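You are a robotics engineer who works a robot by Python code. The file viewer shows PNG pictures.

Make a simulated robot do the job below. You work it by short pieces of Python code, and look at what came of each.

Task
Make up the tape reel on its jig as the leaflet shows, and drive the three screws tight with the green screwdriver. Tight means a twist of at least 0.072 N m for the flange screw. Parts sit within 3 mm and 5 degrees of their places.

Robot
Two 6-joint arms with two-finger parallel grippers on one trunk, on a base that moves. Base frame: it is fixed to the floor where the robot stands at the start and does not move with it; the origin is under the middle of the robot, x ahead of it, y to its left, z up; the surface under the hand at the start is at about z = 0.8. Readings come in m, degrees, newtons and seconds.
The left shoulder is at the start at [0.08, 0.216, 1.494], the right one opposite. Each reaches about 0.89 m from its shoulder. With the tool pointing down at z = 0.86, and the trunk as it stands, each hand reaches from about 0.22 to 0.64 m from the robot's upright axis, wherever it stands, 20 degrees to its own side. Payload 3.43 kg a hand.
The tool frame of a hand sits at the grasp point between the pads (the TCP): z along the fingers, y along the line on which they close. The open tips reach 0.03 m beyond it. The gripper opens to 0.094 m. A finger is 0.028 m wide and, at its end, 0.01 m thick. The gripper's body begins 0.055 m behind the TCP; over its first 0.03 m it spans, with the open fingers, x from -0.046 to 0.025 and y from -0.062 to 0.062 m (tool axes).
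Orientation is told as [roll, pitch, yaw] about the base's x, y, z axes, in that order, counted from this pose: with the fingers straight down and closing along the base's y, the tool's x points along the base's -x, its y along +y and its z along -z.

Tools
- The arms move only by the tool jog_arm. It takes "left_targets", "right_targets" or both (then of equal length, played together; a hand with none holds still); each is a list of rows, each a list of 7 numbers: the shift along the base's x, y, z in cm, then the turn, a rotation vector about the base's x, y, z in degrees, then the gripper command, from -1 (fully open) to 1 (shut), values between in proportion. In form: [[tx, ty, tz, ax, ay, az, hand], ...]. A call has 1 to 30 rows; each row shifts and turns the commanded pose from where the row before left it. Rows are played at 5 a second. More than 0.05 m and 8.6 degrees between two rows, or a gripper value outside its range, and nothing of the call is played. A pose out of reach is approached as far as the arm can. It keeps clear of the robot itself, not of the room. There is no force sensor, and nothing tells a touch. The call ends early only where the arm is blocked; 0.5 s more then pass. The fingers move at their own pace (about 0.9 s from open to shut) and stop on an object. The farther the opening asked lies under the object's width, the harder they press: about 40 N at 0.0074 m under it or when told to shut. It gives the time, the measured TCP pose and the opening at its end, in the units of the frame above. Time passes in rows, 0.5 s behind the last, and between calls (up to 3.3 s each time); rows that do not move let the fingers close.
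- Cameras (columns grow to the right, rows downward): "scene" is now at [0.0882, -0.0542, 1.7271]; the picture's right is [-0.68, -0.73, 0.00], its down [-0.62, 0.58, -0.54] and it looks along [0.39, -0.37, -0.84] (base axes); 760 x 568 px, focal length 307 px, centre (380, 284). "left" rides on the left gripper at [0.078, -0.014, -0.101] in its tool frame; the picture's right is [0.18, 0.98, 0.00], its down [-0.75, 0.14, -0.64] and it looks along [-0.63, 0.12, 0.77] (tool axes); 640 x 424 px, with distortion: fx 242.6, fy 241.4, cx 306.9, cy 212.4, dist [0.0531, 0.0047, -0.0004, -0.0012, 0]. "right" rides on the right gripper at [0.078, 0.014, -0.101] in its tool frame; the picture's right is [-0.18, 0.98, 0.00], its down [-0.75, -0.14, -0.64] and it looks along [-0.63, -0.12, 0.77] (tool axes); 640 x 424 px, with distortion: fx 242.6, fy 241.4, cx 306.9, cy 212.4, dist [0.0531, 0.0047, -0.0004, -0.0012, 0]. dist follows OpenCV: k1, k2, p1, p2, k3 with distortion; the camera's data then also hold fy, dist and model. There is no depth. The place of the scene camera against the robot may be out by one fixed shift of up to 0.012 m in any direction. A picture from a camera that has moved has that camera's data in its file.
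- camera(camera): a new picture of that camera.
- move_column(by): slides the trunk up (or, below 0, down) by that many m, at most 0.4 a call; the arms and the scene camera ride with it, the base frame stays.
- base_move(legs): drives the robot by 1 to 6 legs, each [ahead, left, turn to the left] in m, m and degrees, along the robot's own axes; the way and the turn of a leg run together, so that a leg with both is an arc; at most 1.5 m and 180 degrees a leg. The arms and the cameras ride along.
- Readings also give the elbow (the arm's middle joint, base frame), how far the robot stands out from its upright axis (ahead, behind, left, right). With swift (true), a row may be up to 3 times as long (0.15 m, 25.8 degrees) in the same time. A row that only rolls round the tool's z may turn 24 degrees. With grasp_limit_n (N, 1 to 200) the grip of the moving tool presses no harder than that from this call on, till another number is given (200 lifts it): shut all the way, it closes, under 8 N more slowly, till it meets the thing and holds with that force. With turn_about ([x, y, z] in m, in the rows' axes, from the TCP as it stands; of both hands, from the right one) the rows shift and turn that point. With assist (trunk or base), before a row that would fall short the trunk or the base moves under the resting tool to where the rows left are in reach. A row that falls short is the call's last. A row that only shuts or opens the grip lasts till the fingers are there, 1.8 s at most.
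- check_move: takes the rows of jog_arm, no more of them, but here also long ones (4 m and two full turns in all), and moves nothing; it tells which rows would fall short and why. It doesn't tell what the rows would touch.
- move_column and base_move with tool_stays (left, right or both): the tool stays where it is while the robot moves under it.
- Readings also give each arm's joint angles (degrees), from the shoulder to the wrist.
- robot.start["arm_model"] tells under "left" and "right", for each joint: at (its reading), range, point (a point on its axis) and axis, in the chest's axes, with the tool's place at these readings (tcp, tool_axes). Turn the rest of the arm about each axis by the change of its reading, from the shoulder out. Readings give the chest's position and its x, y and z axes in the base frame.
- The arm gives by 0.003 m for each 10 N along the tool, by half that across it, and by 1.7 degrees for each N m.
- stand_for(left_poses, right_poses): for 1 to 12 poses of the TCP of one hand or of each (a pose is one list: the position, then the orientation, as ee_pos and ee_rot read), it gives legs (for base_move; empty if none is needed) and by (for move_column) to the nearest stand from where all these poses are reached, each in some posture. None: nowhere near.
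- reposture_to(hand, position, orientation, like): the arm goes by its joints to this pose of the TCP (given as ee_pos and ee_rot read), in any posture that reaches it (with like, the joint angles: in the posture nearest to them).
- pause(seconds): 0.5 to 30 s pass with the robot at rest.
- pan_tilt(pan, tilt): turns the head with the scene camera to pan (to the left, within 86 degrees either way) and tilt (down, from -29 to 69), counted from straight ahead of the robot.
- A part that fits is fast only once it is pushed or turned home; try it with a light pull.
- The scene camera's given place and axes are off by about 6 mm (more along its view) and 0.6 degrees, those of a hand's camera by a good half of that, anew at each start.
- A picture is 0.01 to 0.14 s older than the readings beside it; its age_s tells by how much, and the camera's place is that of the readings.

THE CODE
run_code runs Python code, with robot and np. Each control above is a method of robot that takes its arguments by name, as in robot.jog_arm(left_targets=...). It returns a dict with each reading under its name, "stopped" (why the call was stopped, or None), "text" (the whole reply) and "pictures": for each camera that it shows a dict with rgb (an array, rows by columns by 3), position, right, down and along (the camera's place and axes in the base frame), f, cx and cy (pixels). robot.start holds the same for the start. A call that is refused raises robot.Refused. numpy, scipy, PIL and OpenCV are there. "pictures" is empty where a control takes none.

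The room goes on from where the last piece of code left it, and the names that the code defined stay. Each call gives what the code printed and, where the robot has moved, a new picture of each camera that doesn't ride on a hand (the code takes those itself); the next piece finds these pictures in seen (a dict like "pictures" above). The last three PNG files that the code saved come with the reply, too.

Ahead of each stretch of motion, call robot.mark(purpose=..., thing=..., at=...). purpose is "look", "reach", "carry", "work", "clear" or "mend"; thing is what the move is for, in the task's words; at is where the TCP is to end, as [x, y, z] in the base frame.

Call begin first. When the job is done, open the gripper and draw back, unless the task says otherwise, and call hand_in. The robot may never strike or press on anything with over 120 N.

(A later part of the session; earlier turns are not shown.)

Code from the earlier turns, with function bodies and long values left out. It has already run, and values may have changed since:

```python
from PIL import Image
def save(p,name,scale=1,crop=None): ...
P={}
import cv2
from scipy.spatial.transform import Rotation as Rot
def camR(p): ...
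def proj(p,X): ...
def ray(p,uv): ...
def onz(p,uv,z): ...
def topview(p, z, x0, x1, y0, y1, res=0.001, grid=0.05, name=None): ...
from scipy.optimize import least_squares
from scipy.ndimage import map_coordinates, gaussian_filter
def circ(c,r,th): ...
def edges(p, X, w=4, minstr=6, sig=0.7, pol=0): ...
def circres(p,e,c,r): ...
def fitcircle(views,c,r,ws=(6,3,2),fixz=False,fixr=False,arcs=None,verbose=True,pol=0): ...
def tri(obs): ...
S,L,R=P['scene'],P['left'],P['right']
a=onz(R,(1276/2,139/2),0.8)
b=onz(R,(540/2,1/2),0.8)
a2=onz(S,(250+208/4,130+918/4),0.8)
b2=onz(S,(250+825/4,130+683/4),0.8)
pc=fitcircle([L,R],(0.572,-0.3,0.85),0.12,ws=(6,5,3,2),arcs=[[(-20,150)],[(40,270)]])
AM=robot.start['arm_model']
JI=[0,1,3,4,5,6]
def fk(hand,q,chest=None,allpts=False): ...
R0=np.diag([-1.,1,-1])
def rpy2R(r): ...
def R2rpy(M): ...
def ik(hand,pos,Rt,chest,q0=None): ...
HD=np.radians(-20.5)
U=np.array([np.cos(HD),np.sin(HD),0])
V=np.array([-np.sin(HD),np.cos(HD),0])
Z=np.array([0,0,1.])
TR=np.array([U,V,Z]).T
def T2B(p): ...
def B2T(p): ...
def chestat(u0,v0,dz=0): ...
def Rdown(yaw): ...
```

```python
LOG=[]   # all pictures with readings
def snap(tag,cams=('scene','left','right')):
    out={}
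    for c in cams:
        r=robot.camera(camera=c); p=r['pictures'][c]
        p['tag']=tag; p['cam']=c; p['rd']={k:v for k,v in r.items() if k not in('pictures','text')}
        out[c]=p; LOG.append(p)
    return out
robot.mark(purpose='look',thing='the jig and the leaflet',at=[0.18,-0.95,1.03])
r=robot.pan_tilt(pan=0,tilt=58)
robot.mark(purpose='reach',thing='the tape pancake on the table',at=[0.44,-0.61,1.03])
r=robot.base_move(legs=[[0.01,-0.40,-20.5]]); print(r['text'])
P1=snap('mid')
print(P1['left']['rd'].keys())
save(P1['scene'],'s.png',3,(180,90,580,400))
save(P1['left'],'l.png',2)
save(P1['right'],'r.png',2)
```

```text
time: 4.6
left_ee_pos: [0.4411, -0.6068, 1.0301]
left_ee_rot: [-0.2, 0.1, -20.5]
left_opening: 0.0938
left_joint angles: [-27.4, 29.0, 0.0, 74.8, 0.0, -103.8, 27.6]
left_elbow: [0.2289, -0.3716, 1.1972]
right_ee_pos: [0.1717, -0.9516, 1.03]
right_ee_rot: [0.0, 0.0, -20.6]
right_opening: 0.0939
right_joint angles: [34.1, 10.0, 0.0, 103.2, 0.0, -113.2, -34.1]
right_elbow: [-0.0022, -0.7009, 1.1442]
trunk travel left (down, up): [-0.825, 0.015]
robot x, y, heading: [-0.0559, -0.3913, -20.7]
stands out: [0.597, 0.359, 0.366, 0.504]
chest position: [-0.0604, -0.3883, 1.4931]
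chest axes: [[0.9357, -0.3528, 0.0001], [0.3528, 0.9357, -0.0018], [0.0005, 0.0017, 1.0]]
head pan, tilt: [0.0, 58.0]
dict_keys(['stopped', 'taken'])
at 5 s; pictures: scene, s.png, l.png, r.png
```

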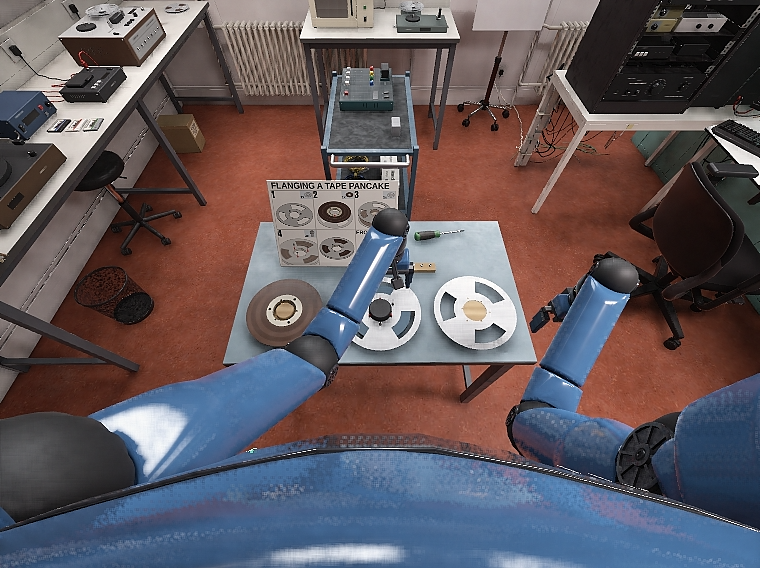

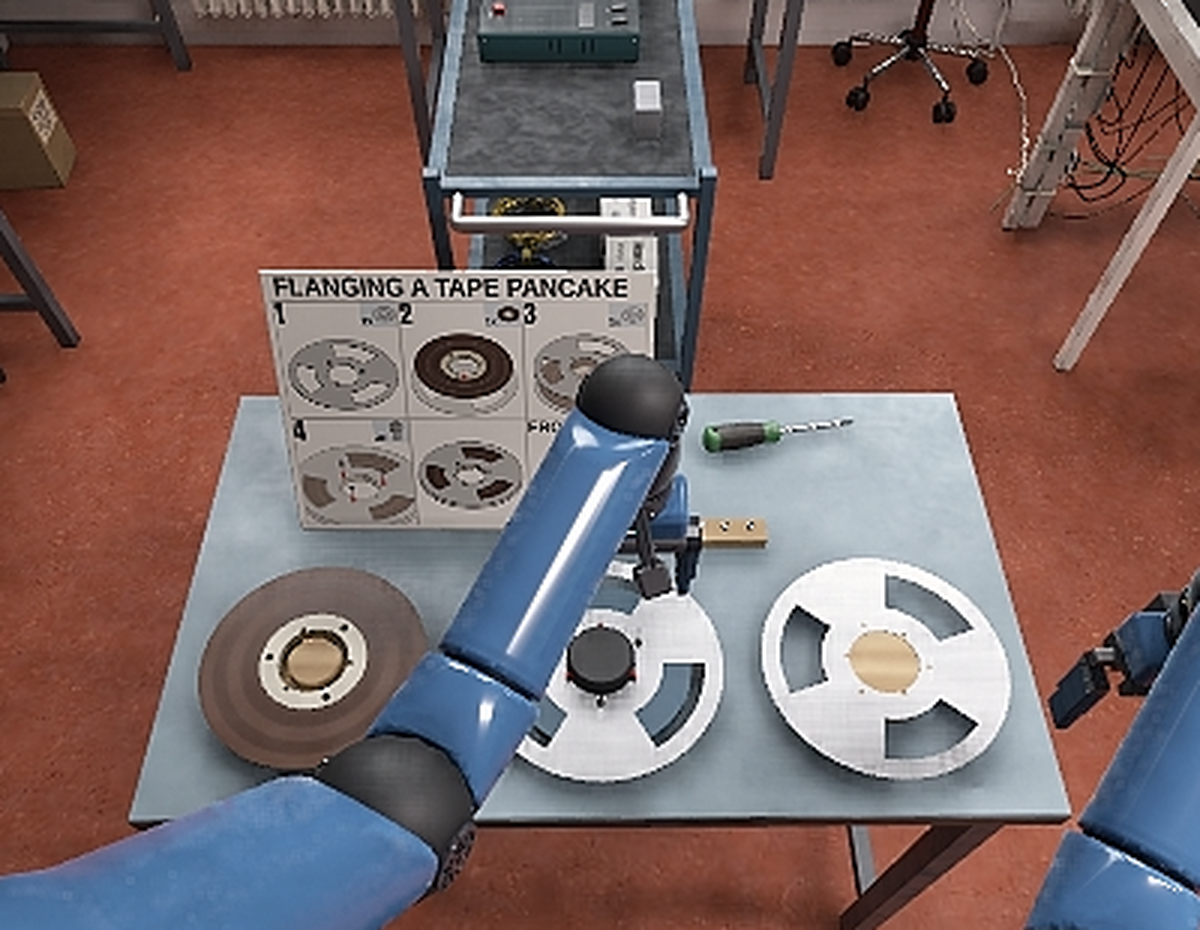

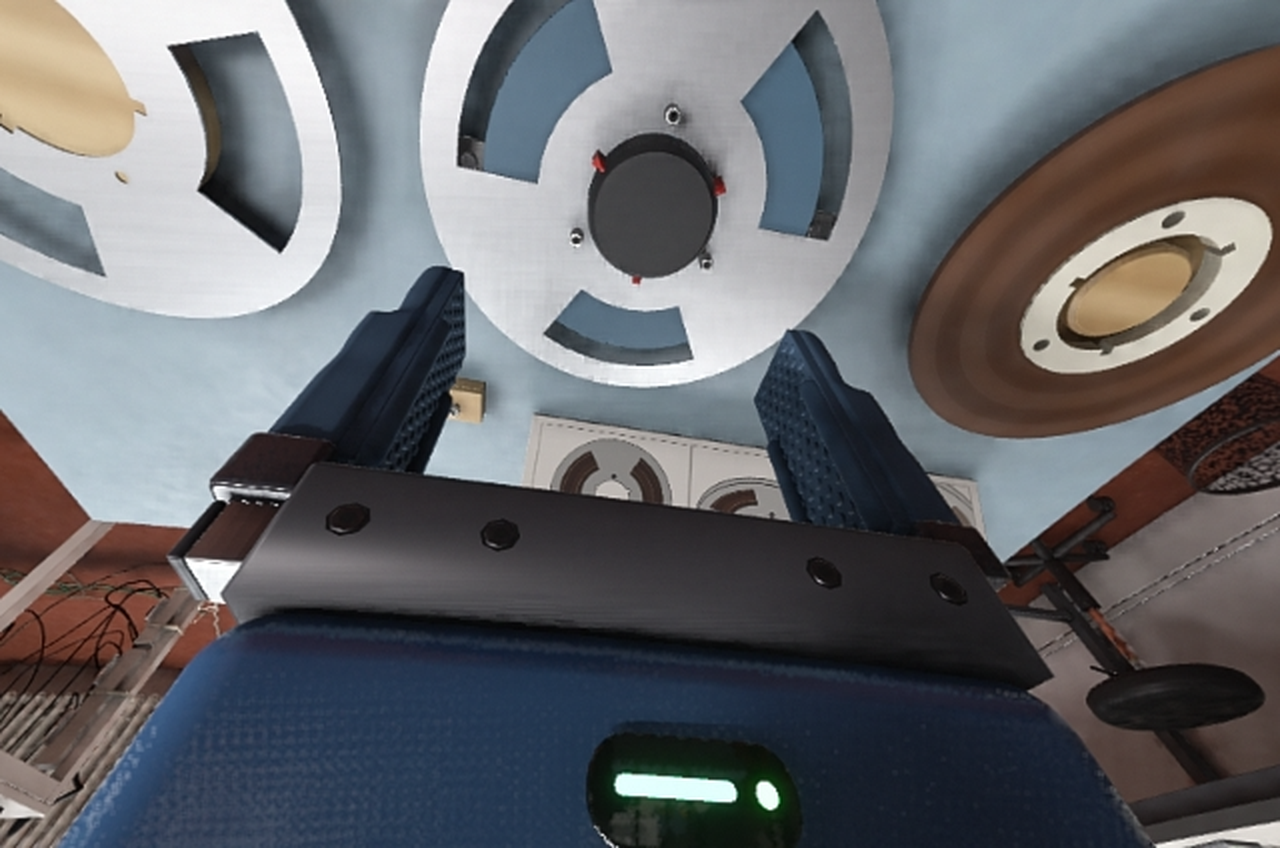

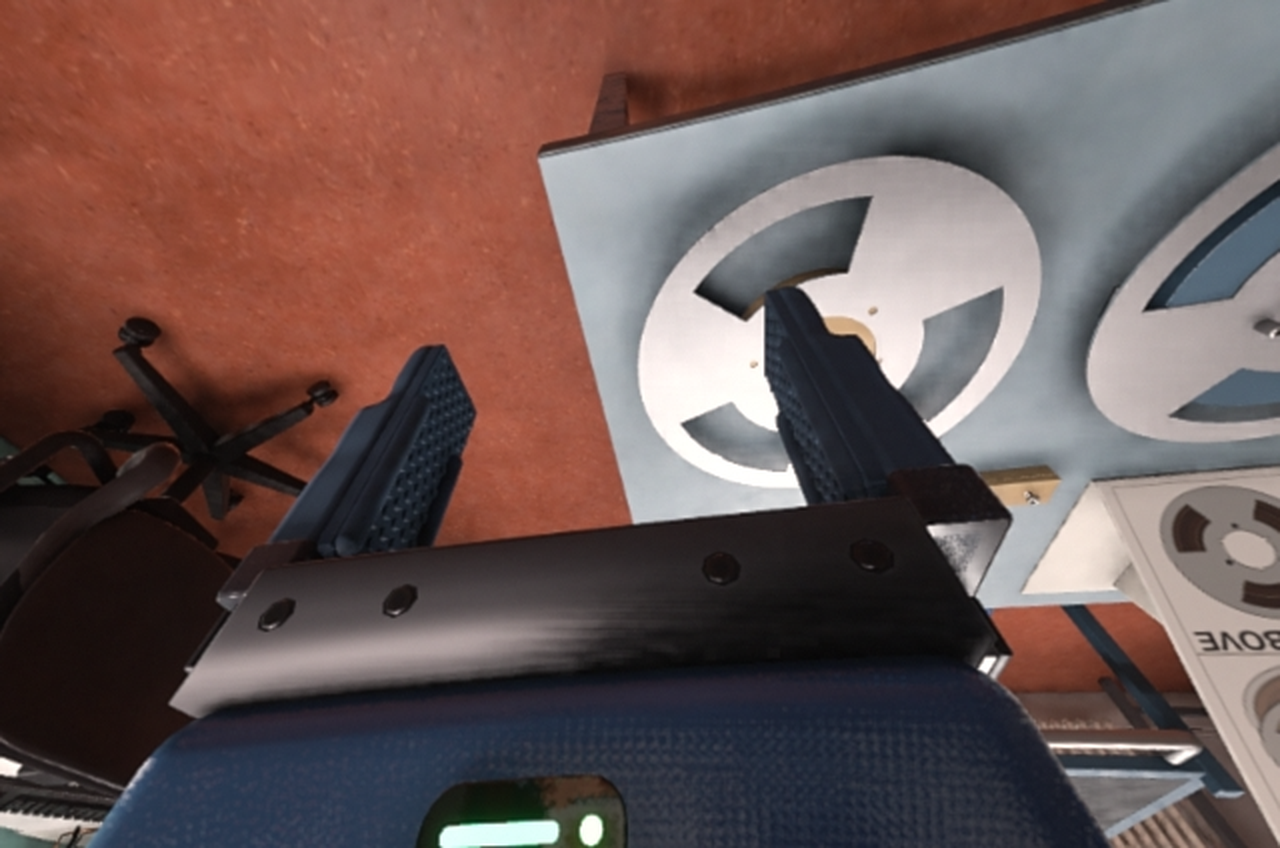

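```python
def toT(p):
    q=dict(p)
    for k in('position','right','down','along'): q[k]=B2T(p[k])
    return q
def snap(tag,cams=('scene','left','right')):
    out={}
    for c in cams:
        r=robot.camera(camera=c); p=toT(r['pictures'][c])
        p['tag']=tag; p['cam']=c; p['rd']=dict(ST)
        out[c]=p; LOG.append(p)
    return out
ST={k:v for k,v in r.items() if k not in('pictures','text')}
LOG=[]
P0={c:toT(P[c]) for c in P}; P1={c:toT(P1[c]) for c in P1}
for c in P0:
    P0[c].update(tag='start',cam=c,rd={k:v for k,v in robot.start.items() if k not in('pictures','text','arm_model')}); P1[c]['rd']=dict(ST)
    LOG+= [P0[c],P1[c]]
topview(P1['left'],0.82,0.48,0.80,-0.56,0.06,0.0005,0.05,'t1.png')
topview(P1['right'],0.82,0.46,0.80,-0.88,-0.40,0.0005,0.05,'t2.png')
topview(P1['scene'],0.82,0.44,1.10,-0.90,0.12,0.001,0.1,'t3.png')
```

```text
at 5 s; pictures: t1.png, t2.png, t3.png
```

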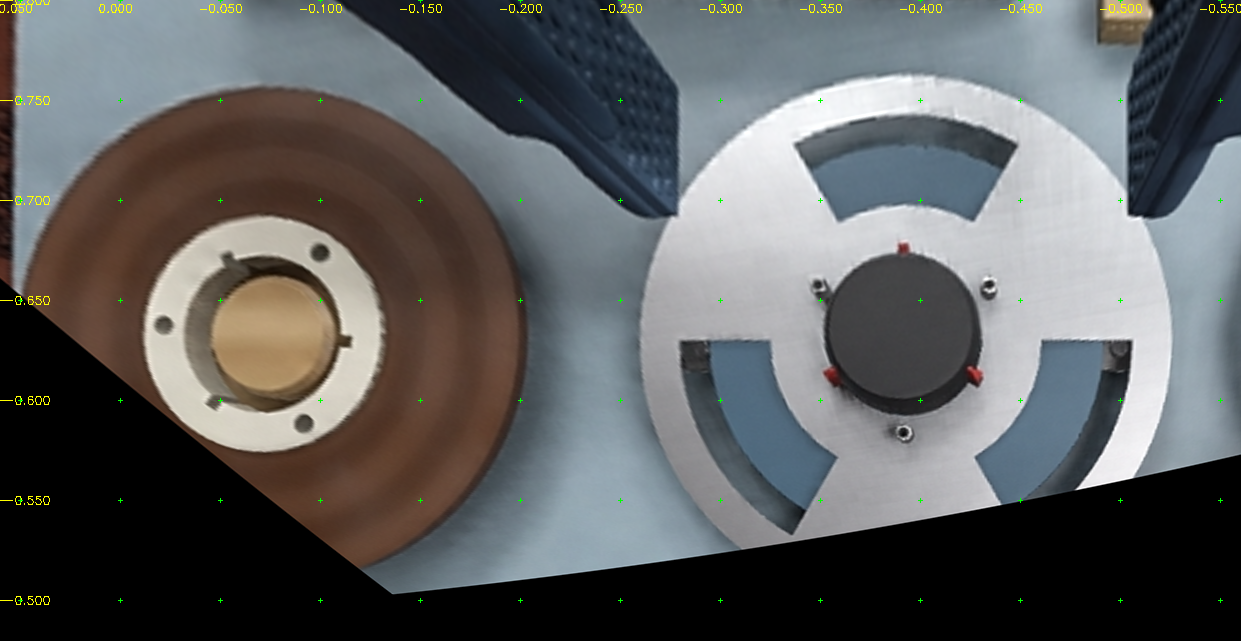

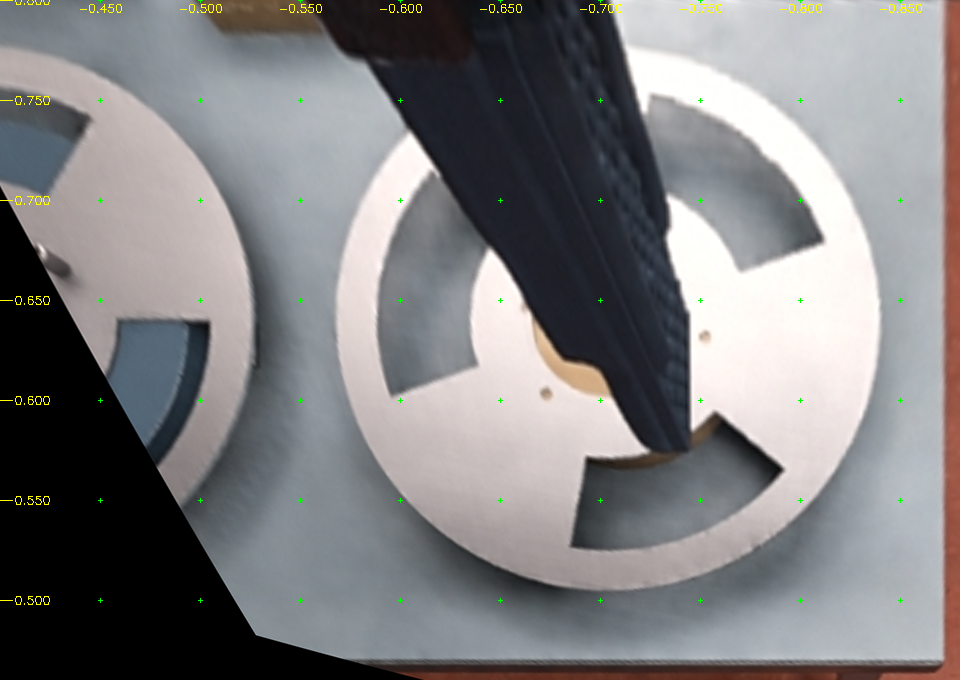

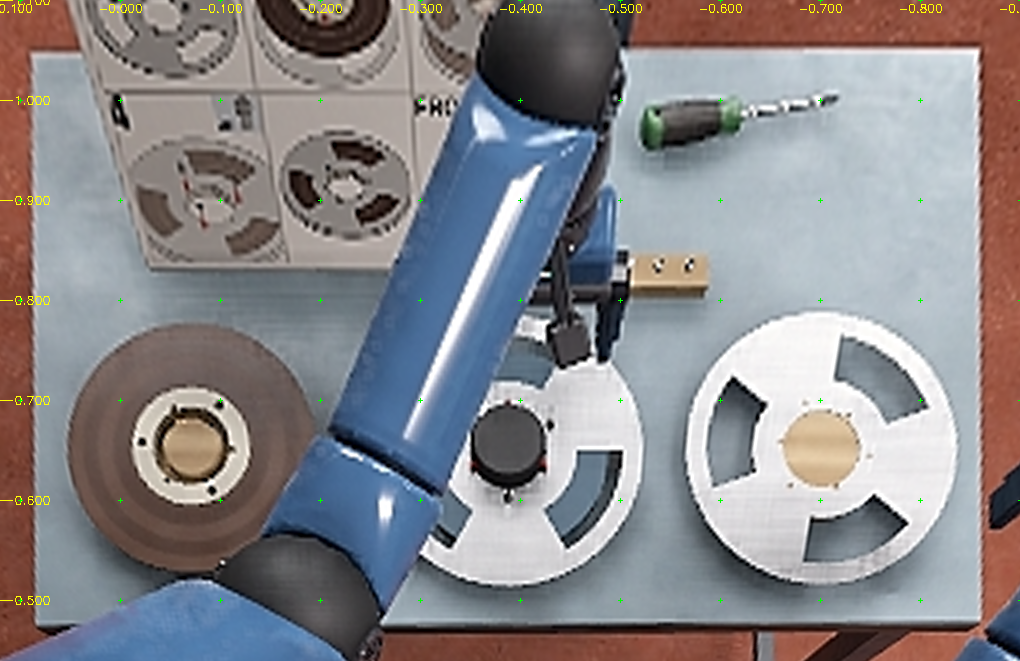

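```python
def tcpT(rd,h): return B2T(rd[h+'_ee_pos']), TR.T@rpy2R(rd[h+'_ee_rot'])
def intool(p,h=None):
    h=h or p['cam']; pos,M=tcpT(p['rd'],h); q=dict(p)
    q['position']=(p['position']-pos)@M
    for k in('right','down','along'): q[k]=p[k]@M
    return q
def planeview(p,o,ex,ey,rx,ry,res,grid=None):
    xs=np.arange(rx[0],rx[1],res); ys=np.arange(ry[0],ry[1],res)
    X=np.array(o,float)+xs[None,:,None]*np.array(ex,float)+ys[:,None,None]*np.array(ey,float)
    uv=proj(p,X).astype(np.float32)
    im=np.ascontiguousarray(cv2.remap(p['rgb'],uv[...,0],uv[...,1],cv2.INTER_CUBIC))
    if grid:
        for gx in np.arange(np.ceil(rx[0]/grid)*grid,rx[1],grid):
            c=int(round((gx-rx[0])/res)); cv2.putText(im,'%g'%round(gx*1000,1),(c-10,12),0,0.38,(255,255,0),1)
            for gy in np.arange(np.ceil(ry[0]/grid)*grid,ry[1],grid):
                rr=int(round((gy-ry[0])/res)); cv2.drawMarker(im,(c,rr),(0,255,0),0,5,1)
        for gy in np.arange(np.ceil(ry[0]/grid)*grid,ry[1],grid):
            rr=int(round((gy-ry[0])/res)); cv2.putText(im,'%g'%round(gy*1000,1),(2,rr+4),0,0.38,(255,255,0),1)
    return im
def bright(im,g=0.55): return (255*(im/255.)**g).astype(np.uint8)
ims=[]
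for p in (P0['left'],P1['left'],P0['right'],P1['right']):
    q=intool(p); print(np.round(q['position'],4),np.round(camR(q),4).tolist())
for p in (P1['left'],P1['right']):
    q=intool(p)
    for s in(-1,1): ims.append(bright(planeview(q,(0,s*0.047,0),(1,0,0),(0,0,1),(-0.03,0.03),(-0.05,0.045),0.0002,0.01)))
Image.fromarray(np.hstack(ims)).save('a.png')
im=Image.fromarray(bright(P1['left']['rgb'])).crop((100,120,260,260)).resize((1120,980),Image.LANCZOS); im.save('b.png')
```

```text
[ 0.0777 -0.0153 -0.1   ] [[0.184, 0.9829, 0.0013], [-0.7531, 0.1418, -0.6425], [-0.6317, 0.1173, 0.7663]]
[ 0.0784 -0.0162 -0.1005] [[0.1849, 0.9828, -0.0009], [-0.7522, 0.141, -0.6437], [-0.6325, 0.1196, 0.7654]]
[ 0.0783  0.0153 -0.1025] [[-0.1851, 0.9827, -0.0001], [-0.7534, -0.1419, -0.6421], [-0.631, -0.1188, 0.7666]]
[ 0.0776  0.0142 -0.1001] [[-0.1859, 0.9825, 0.0019], [-0.7536, -0.1414, -0.6419], [-0.6305, -0.1208, 0.7667]]
at 5 s; pictures: a.png, b.png
```

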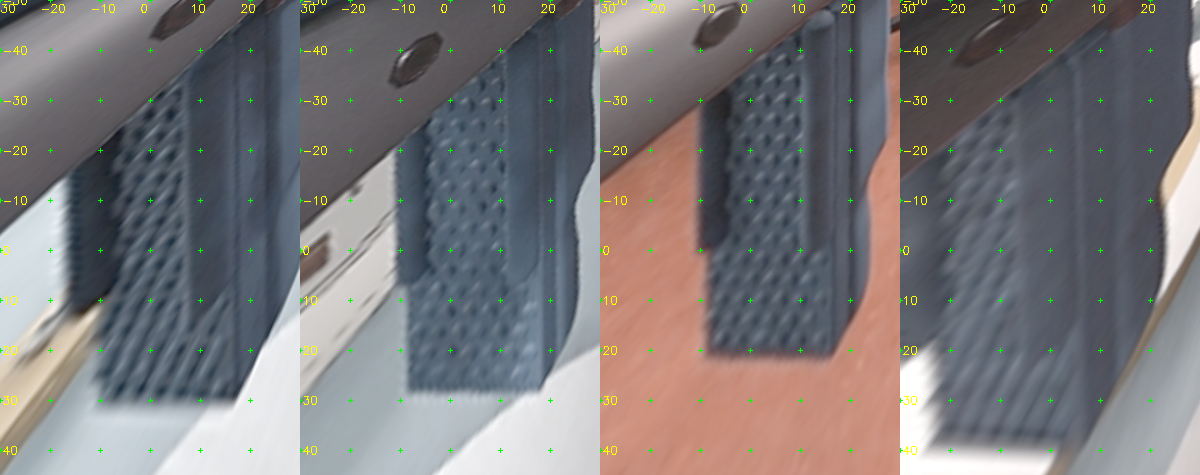

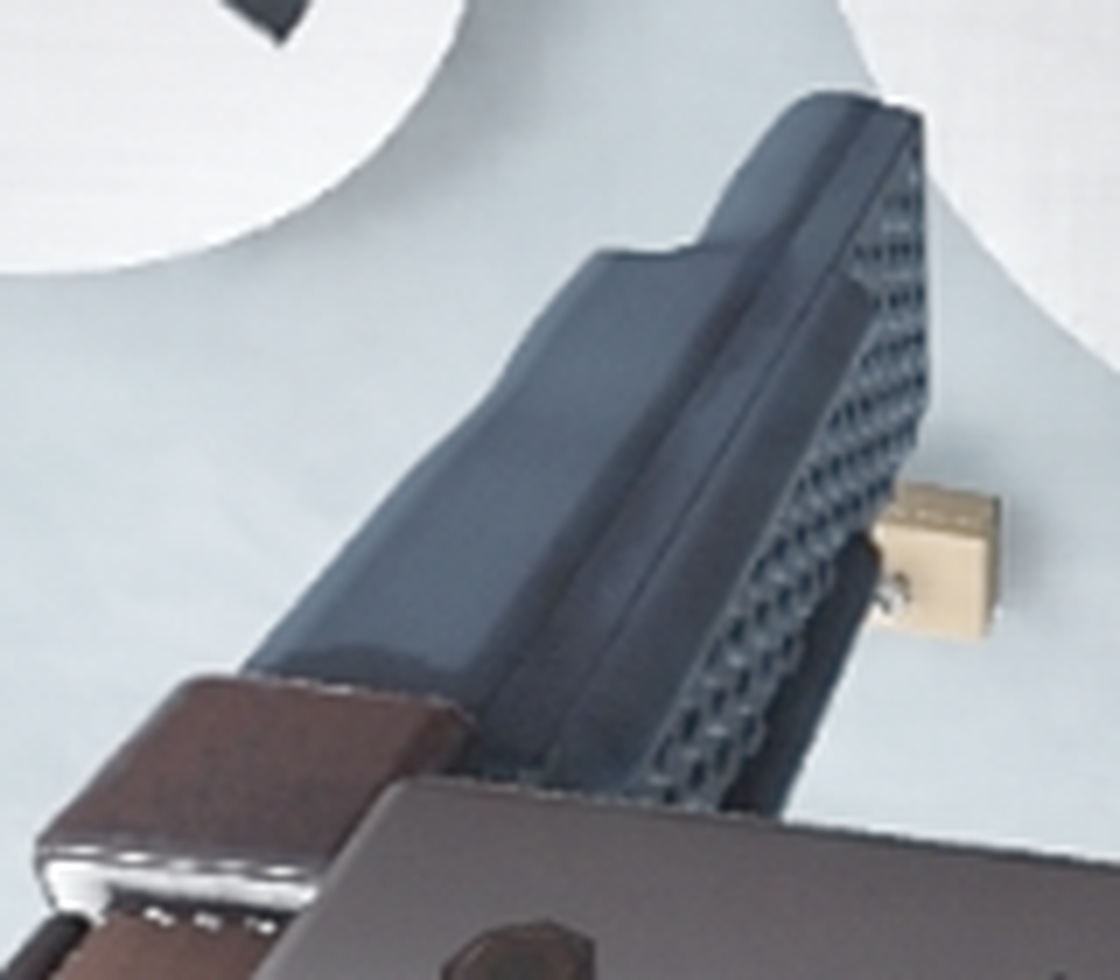

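```python
def upd(r):
    global ST
    ST={k:v for k,v in r.items() if k not in('pictures','text')}
    return r
robot.mark(purpose='reach',thing='the tape pancake on the table',at=[0.59,-0.66,1.03])
r=upd(robot.base_move(legs=[[0.158,0,0.2]])); print(r['text'])
P2=snap('stand')
save(P2['left'],'l.png',2)
save(P2['right'],'r.png',2)
print(B2T(r['chest position']))
```

```text
time: 6.5
left_ee_pos: [0.5903, -0.6653, 1.0277]
left_ee_rot: [-0.1, 0.2, -20.3]
left_opening: 0.0938
left_joint angles: [-27.4, 29.0, 0.0, 74.8, 0.0, -103.8, 27.6]
left_elbow: [0.3744, -0.4272, 1.1981]
right_ee_pos: [0.3226, -1.0091, 1.028]
right_ee_rot: [-0.1, 0.2, -20.5]
right_opening: 0.0939
right_joint angles: [34.1, 10.0, 0.0, 103.2, 0.0, -113.2, -34.1]
right_elbow: [0.146, -0.7557, 1.1436]
trunk travel left (down, up): [-0.825, 0.015]
robot x, y, heading: [0.0882, -0.4484, -20.6]
stands out: [0.601, 0.387, 0.367, 0.505]
chest position: [0.0899, -0.4498, 1.4929]
chest axes: [[0.9361, -0.3517, -0.0024], [0.3517, 0.9361, 0.0], [0.0023, -0.0008, 1.0]]
head pan, tilt: [0.0, 58.1]
[ 0.24173011 -0.38983151  1.4929    ]
at 7 s; pictures: scene, l.png, r.png
```

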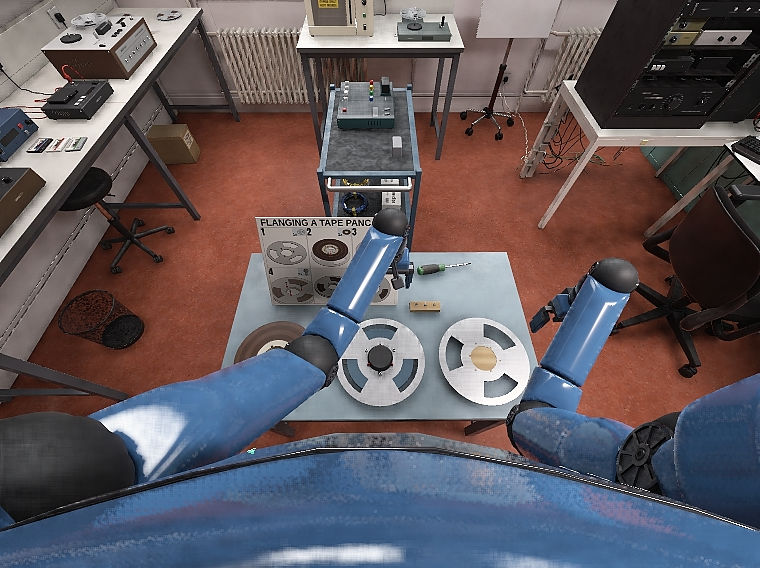

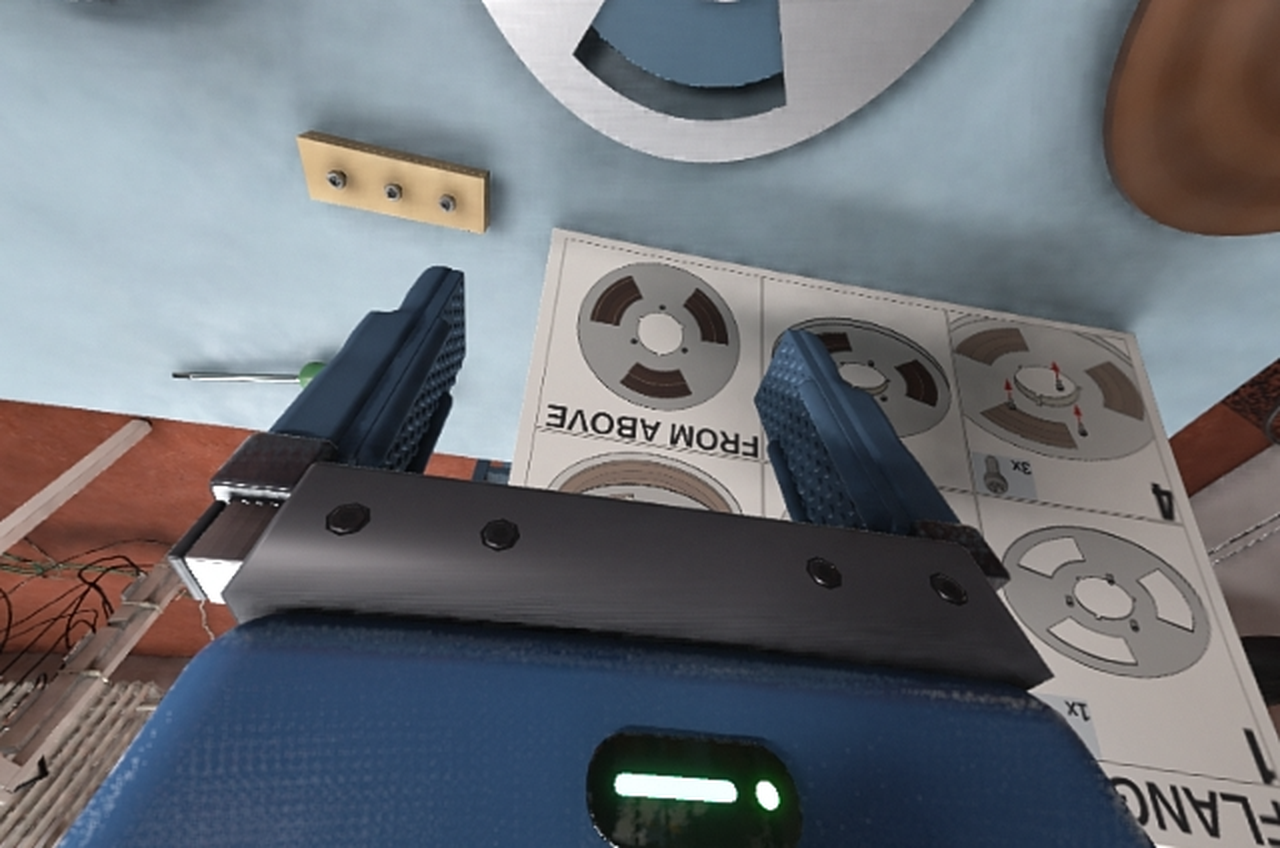

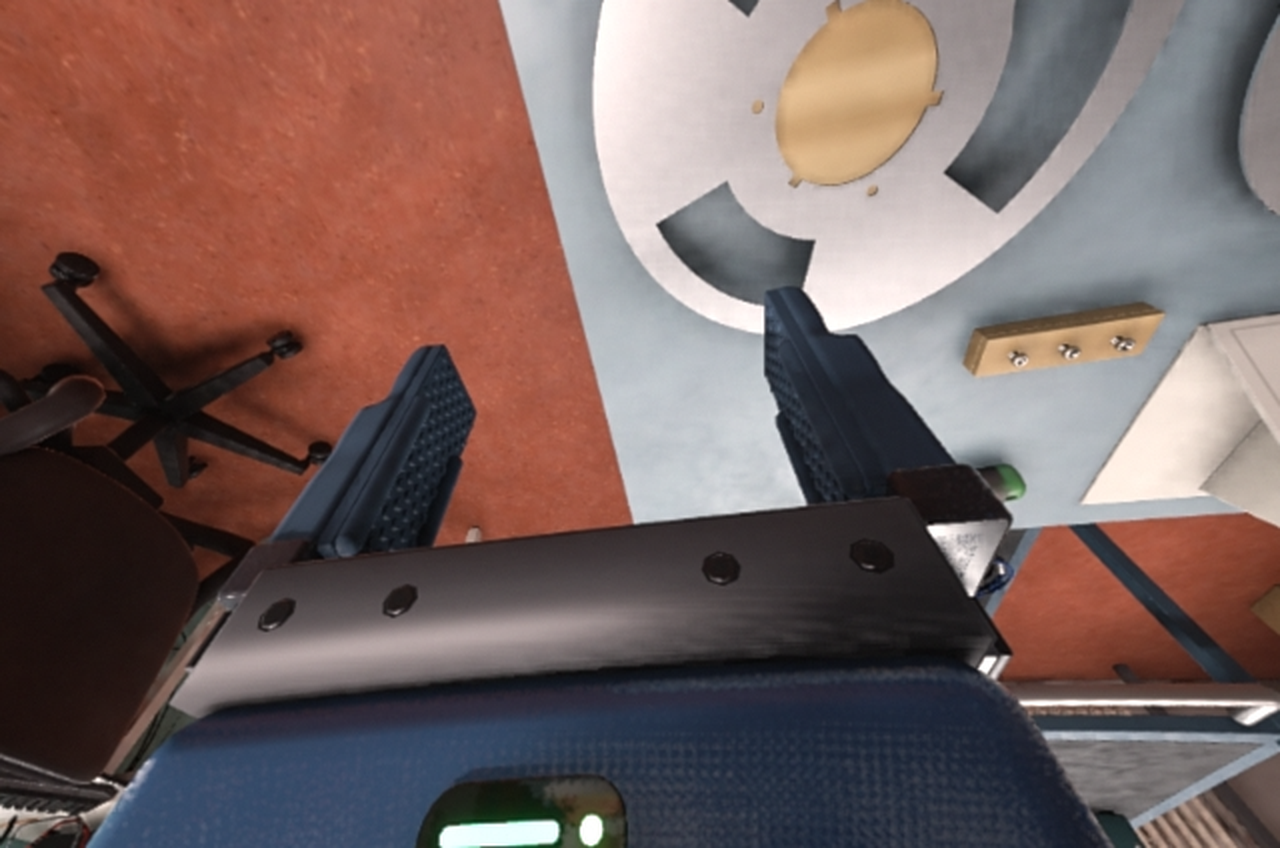

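```python
im=Image.fromarray(P2['left']['rgb']).crop((250,105,640,424)).rotate(180); im.resize((im.width*4,im.height*4),Image.LANCZOS).save('a.png')
save(P2['left'],'b.png',12,(145,60,250,120))
im=Image.fromarray(P2['left']['rgb']).crop((475,160,585,260)).rotate(180); im.resize((im.width*10,im.height*10),Image.LANCZOS).save('c.png')
```

```text
at 7 s; pictures: a.png, b.png, c.png
```

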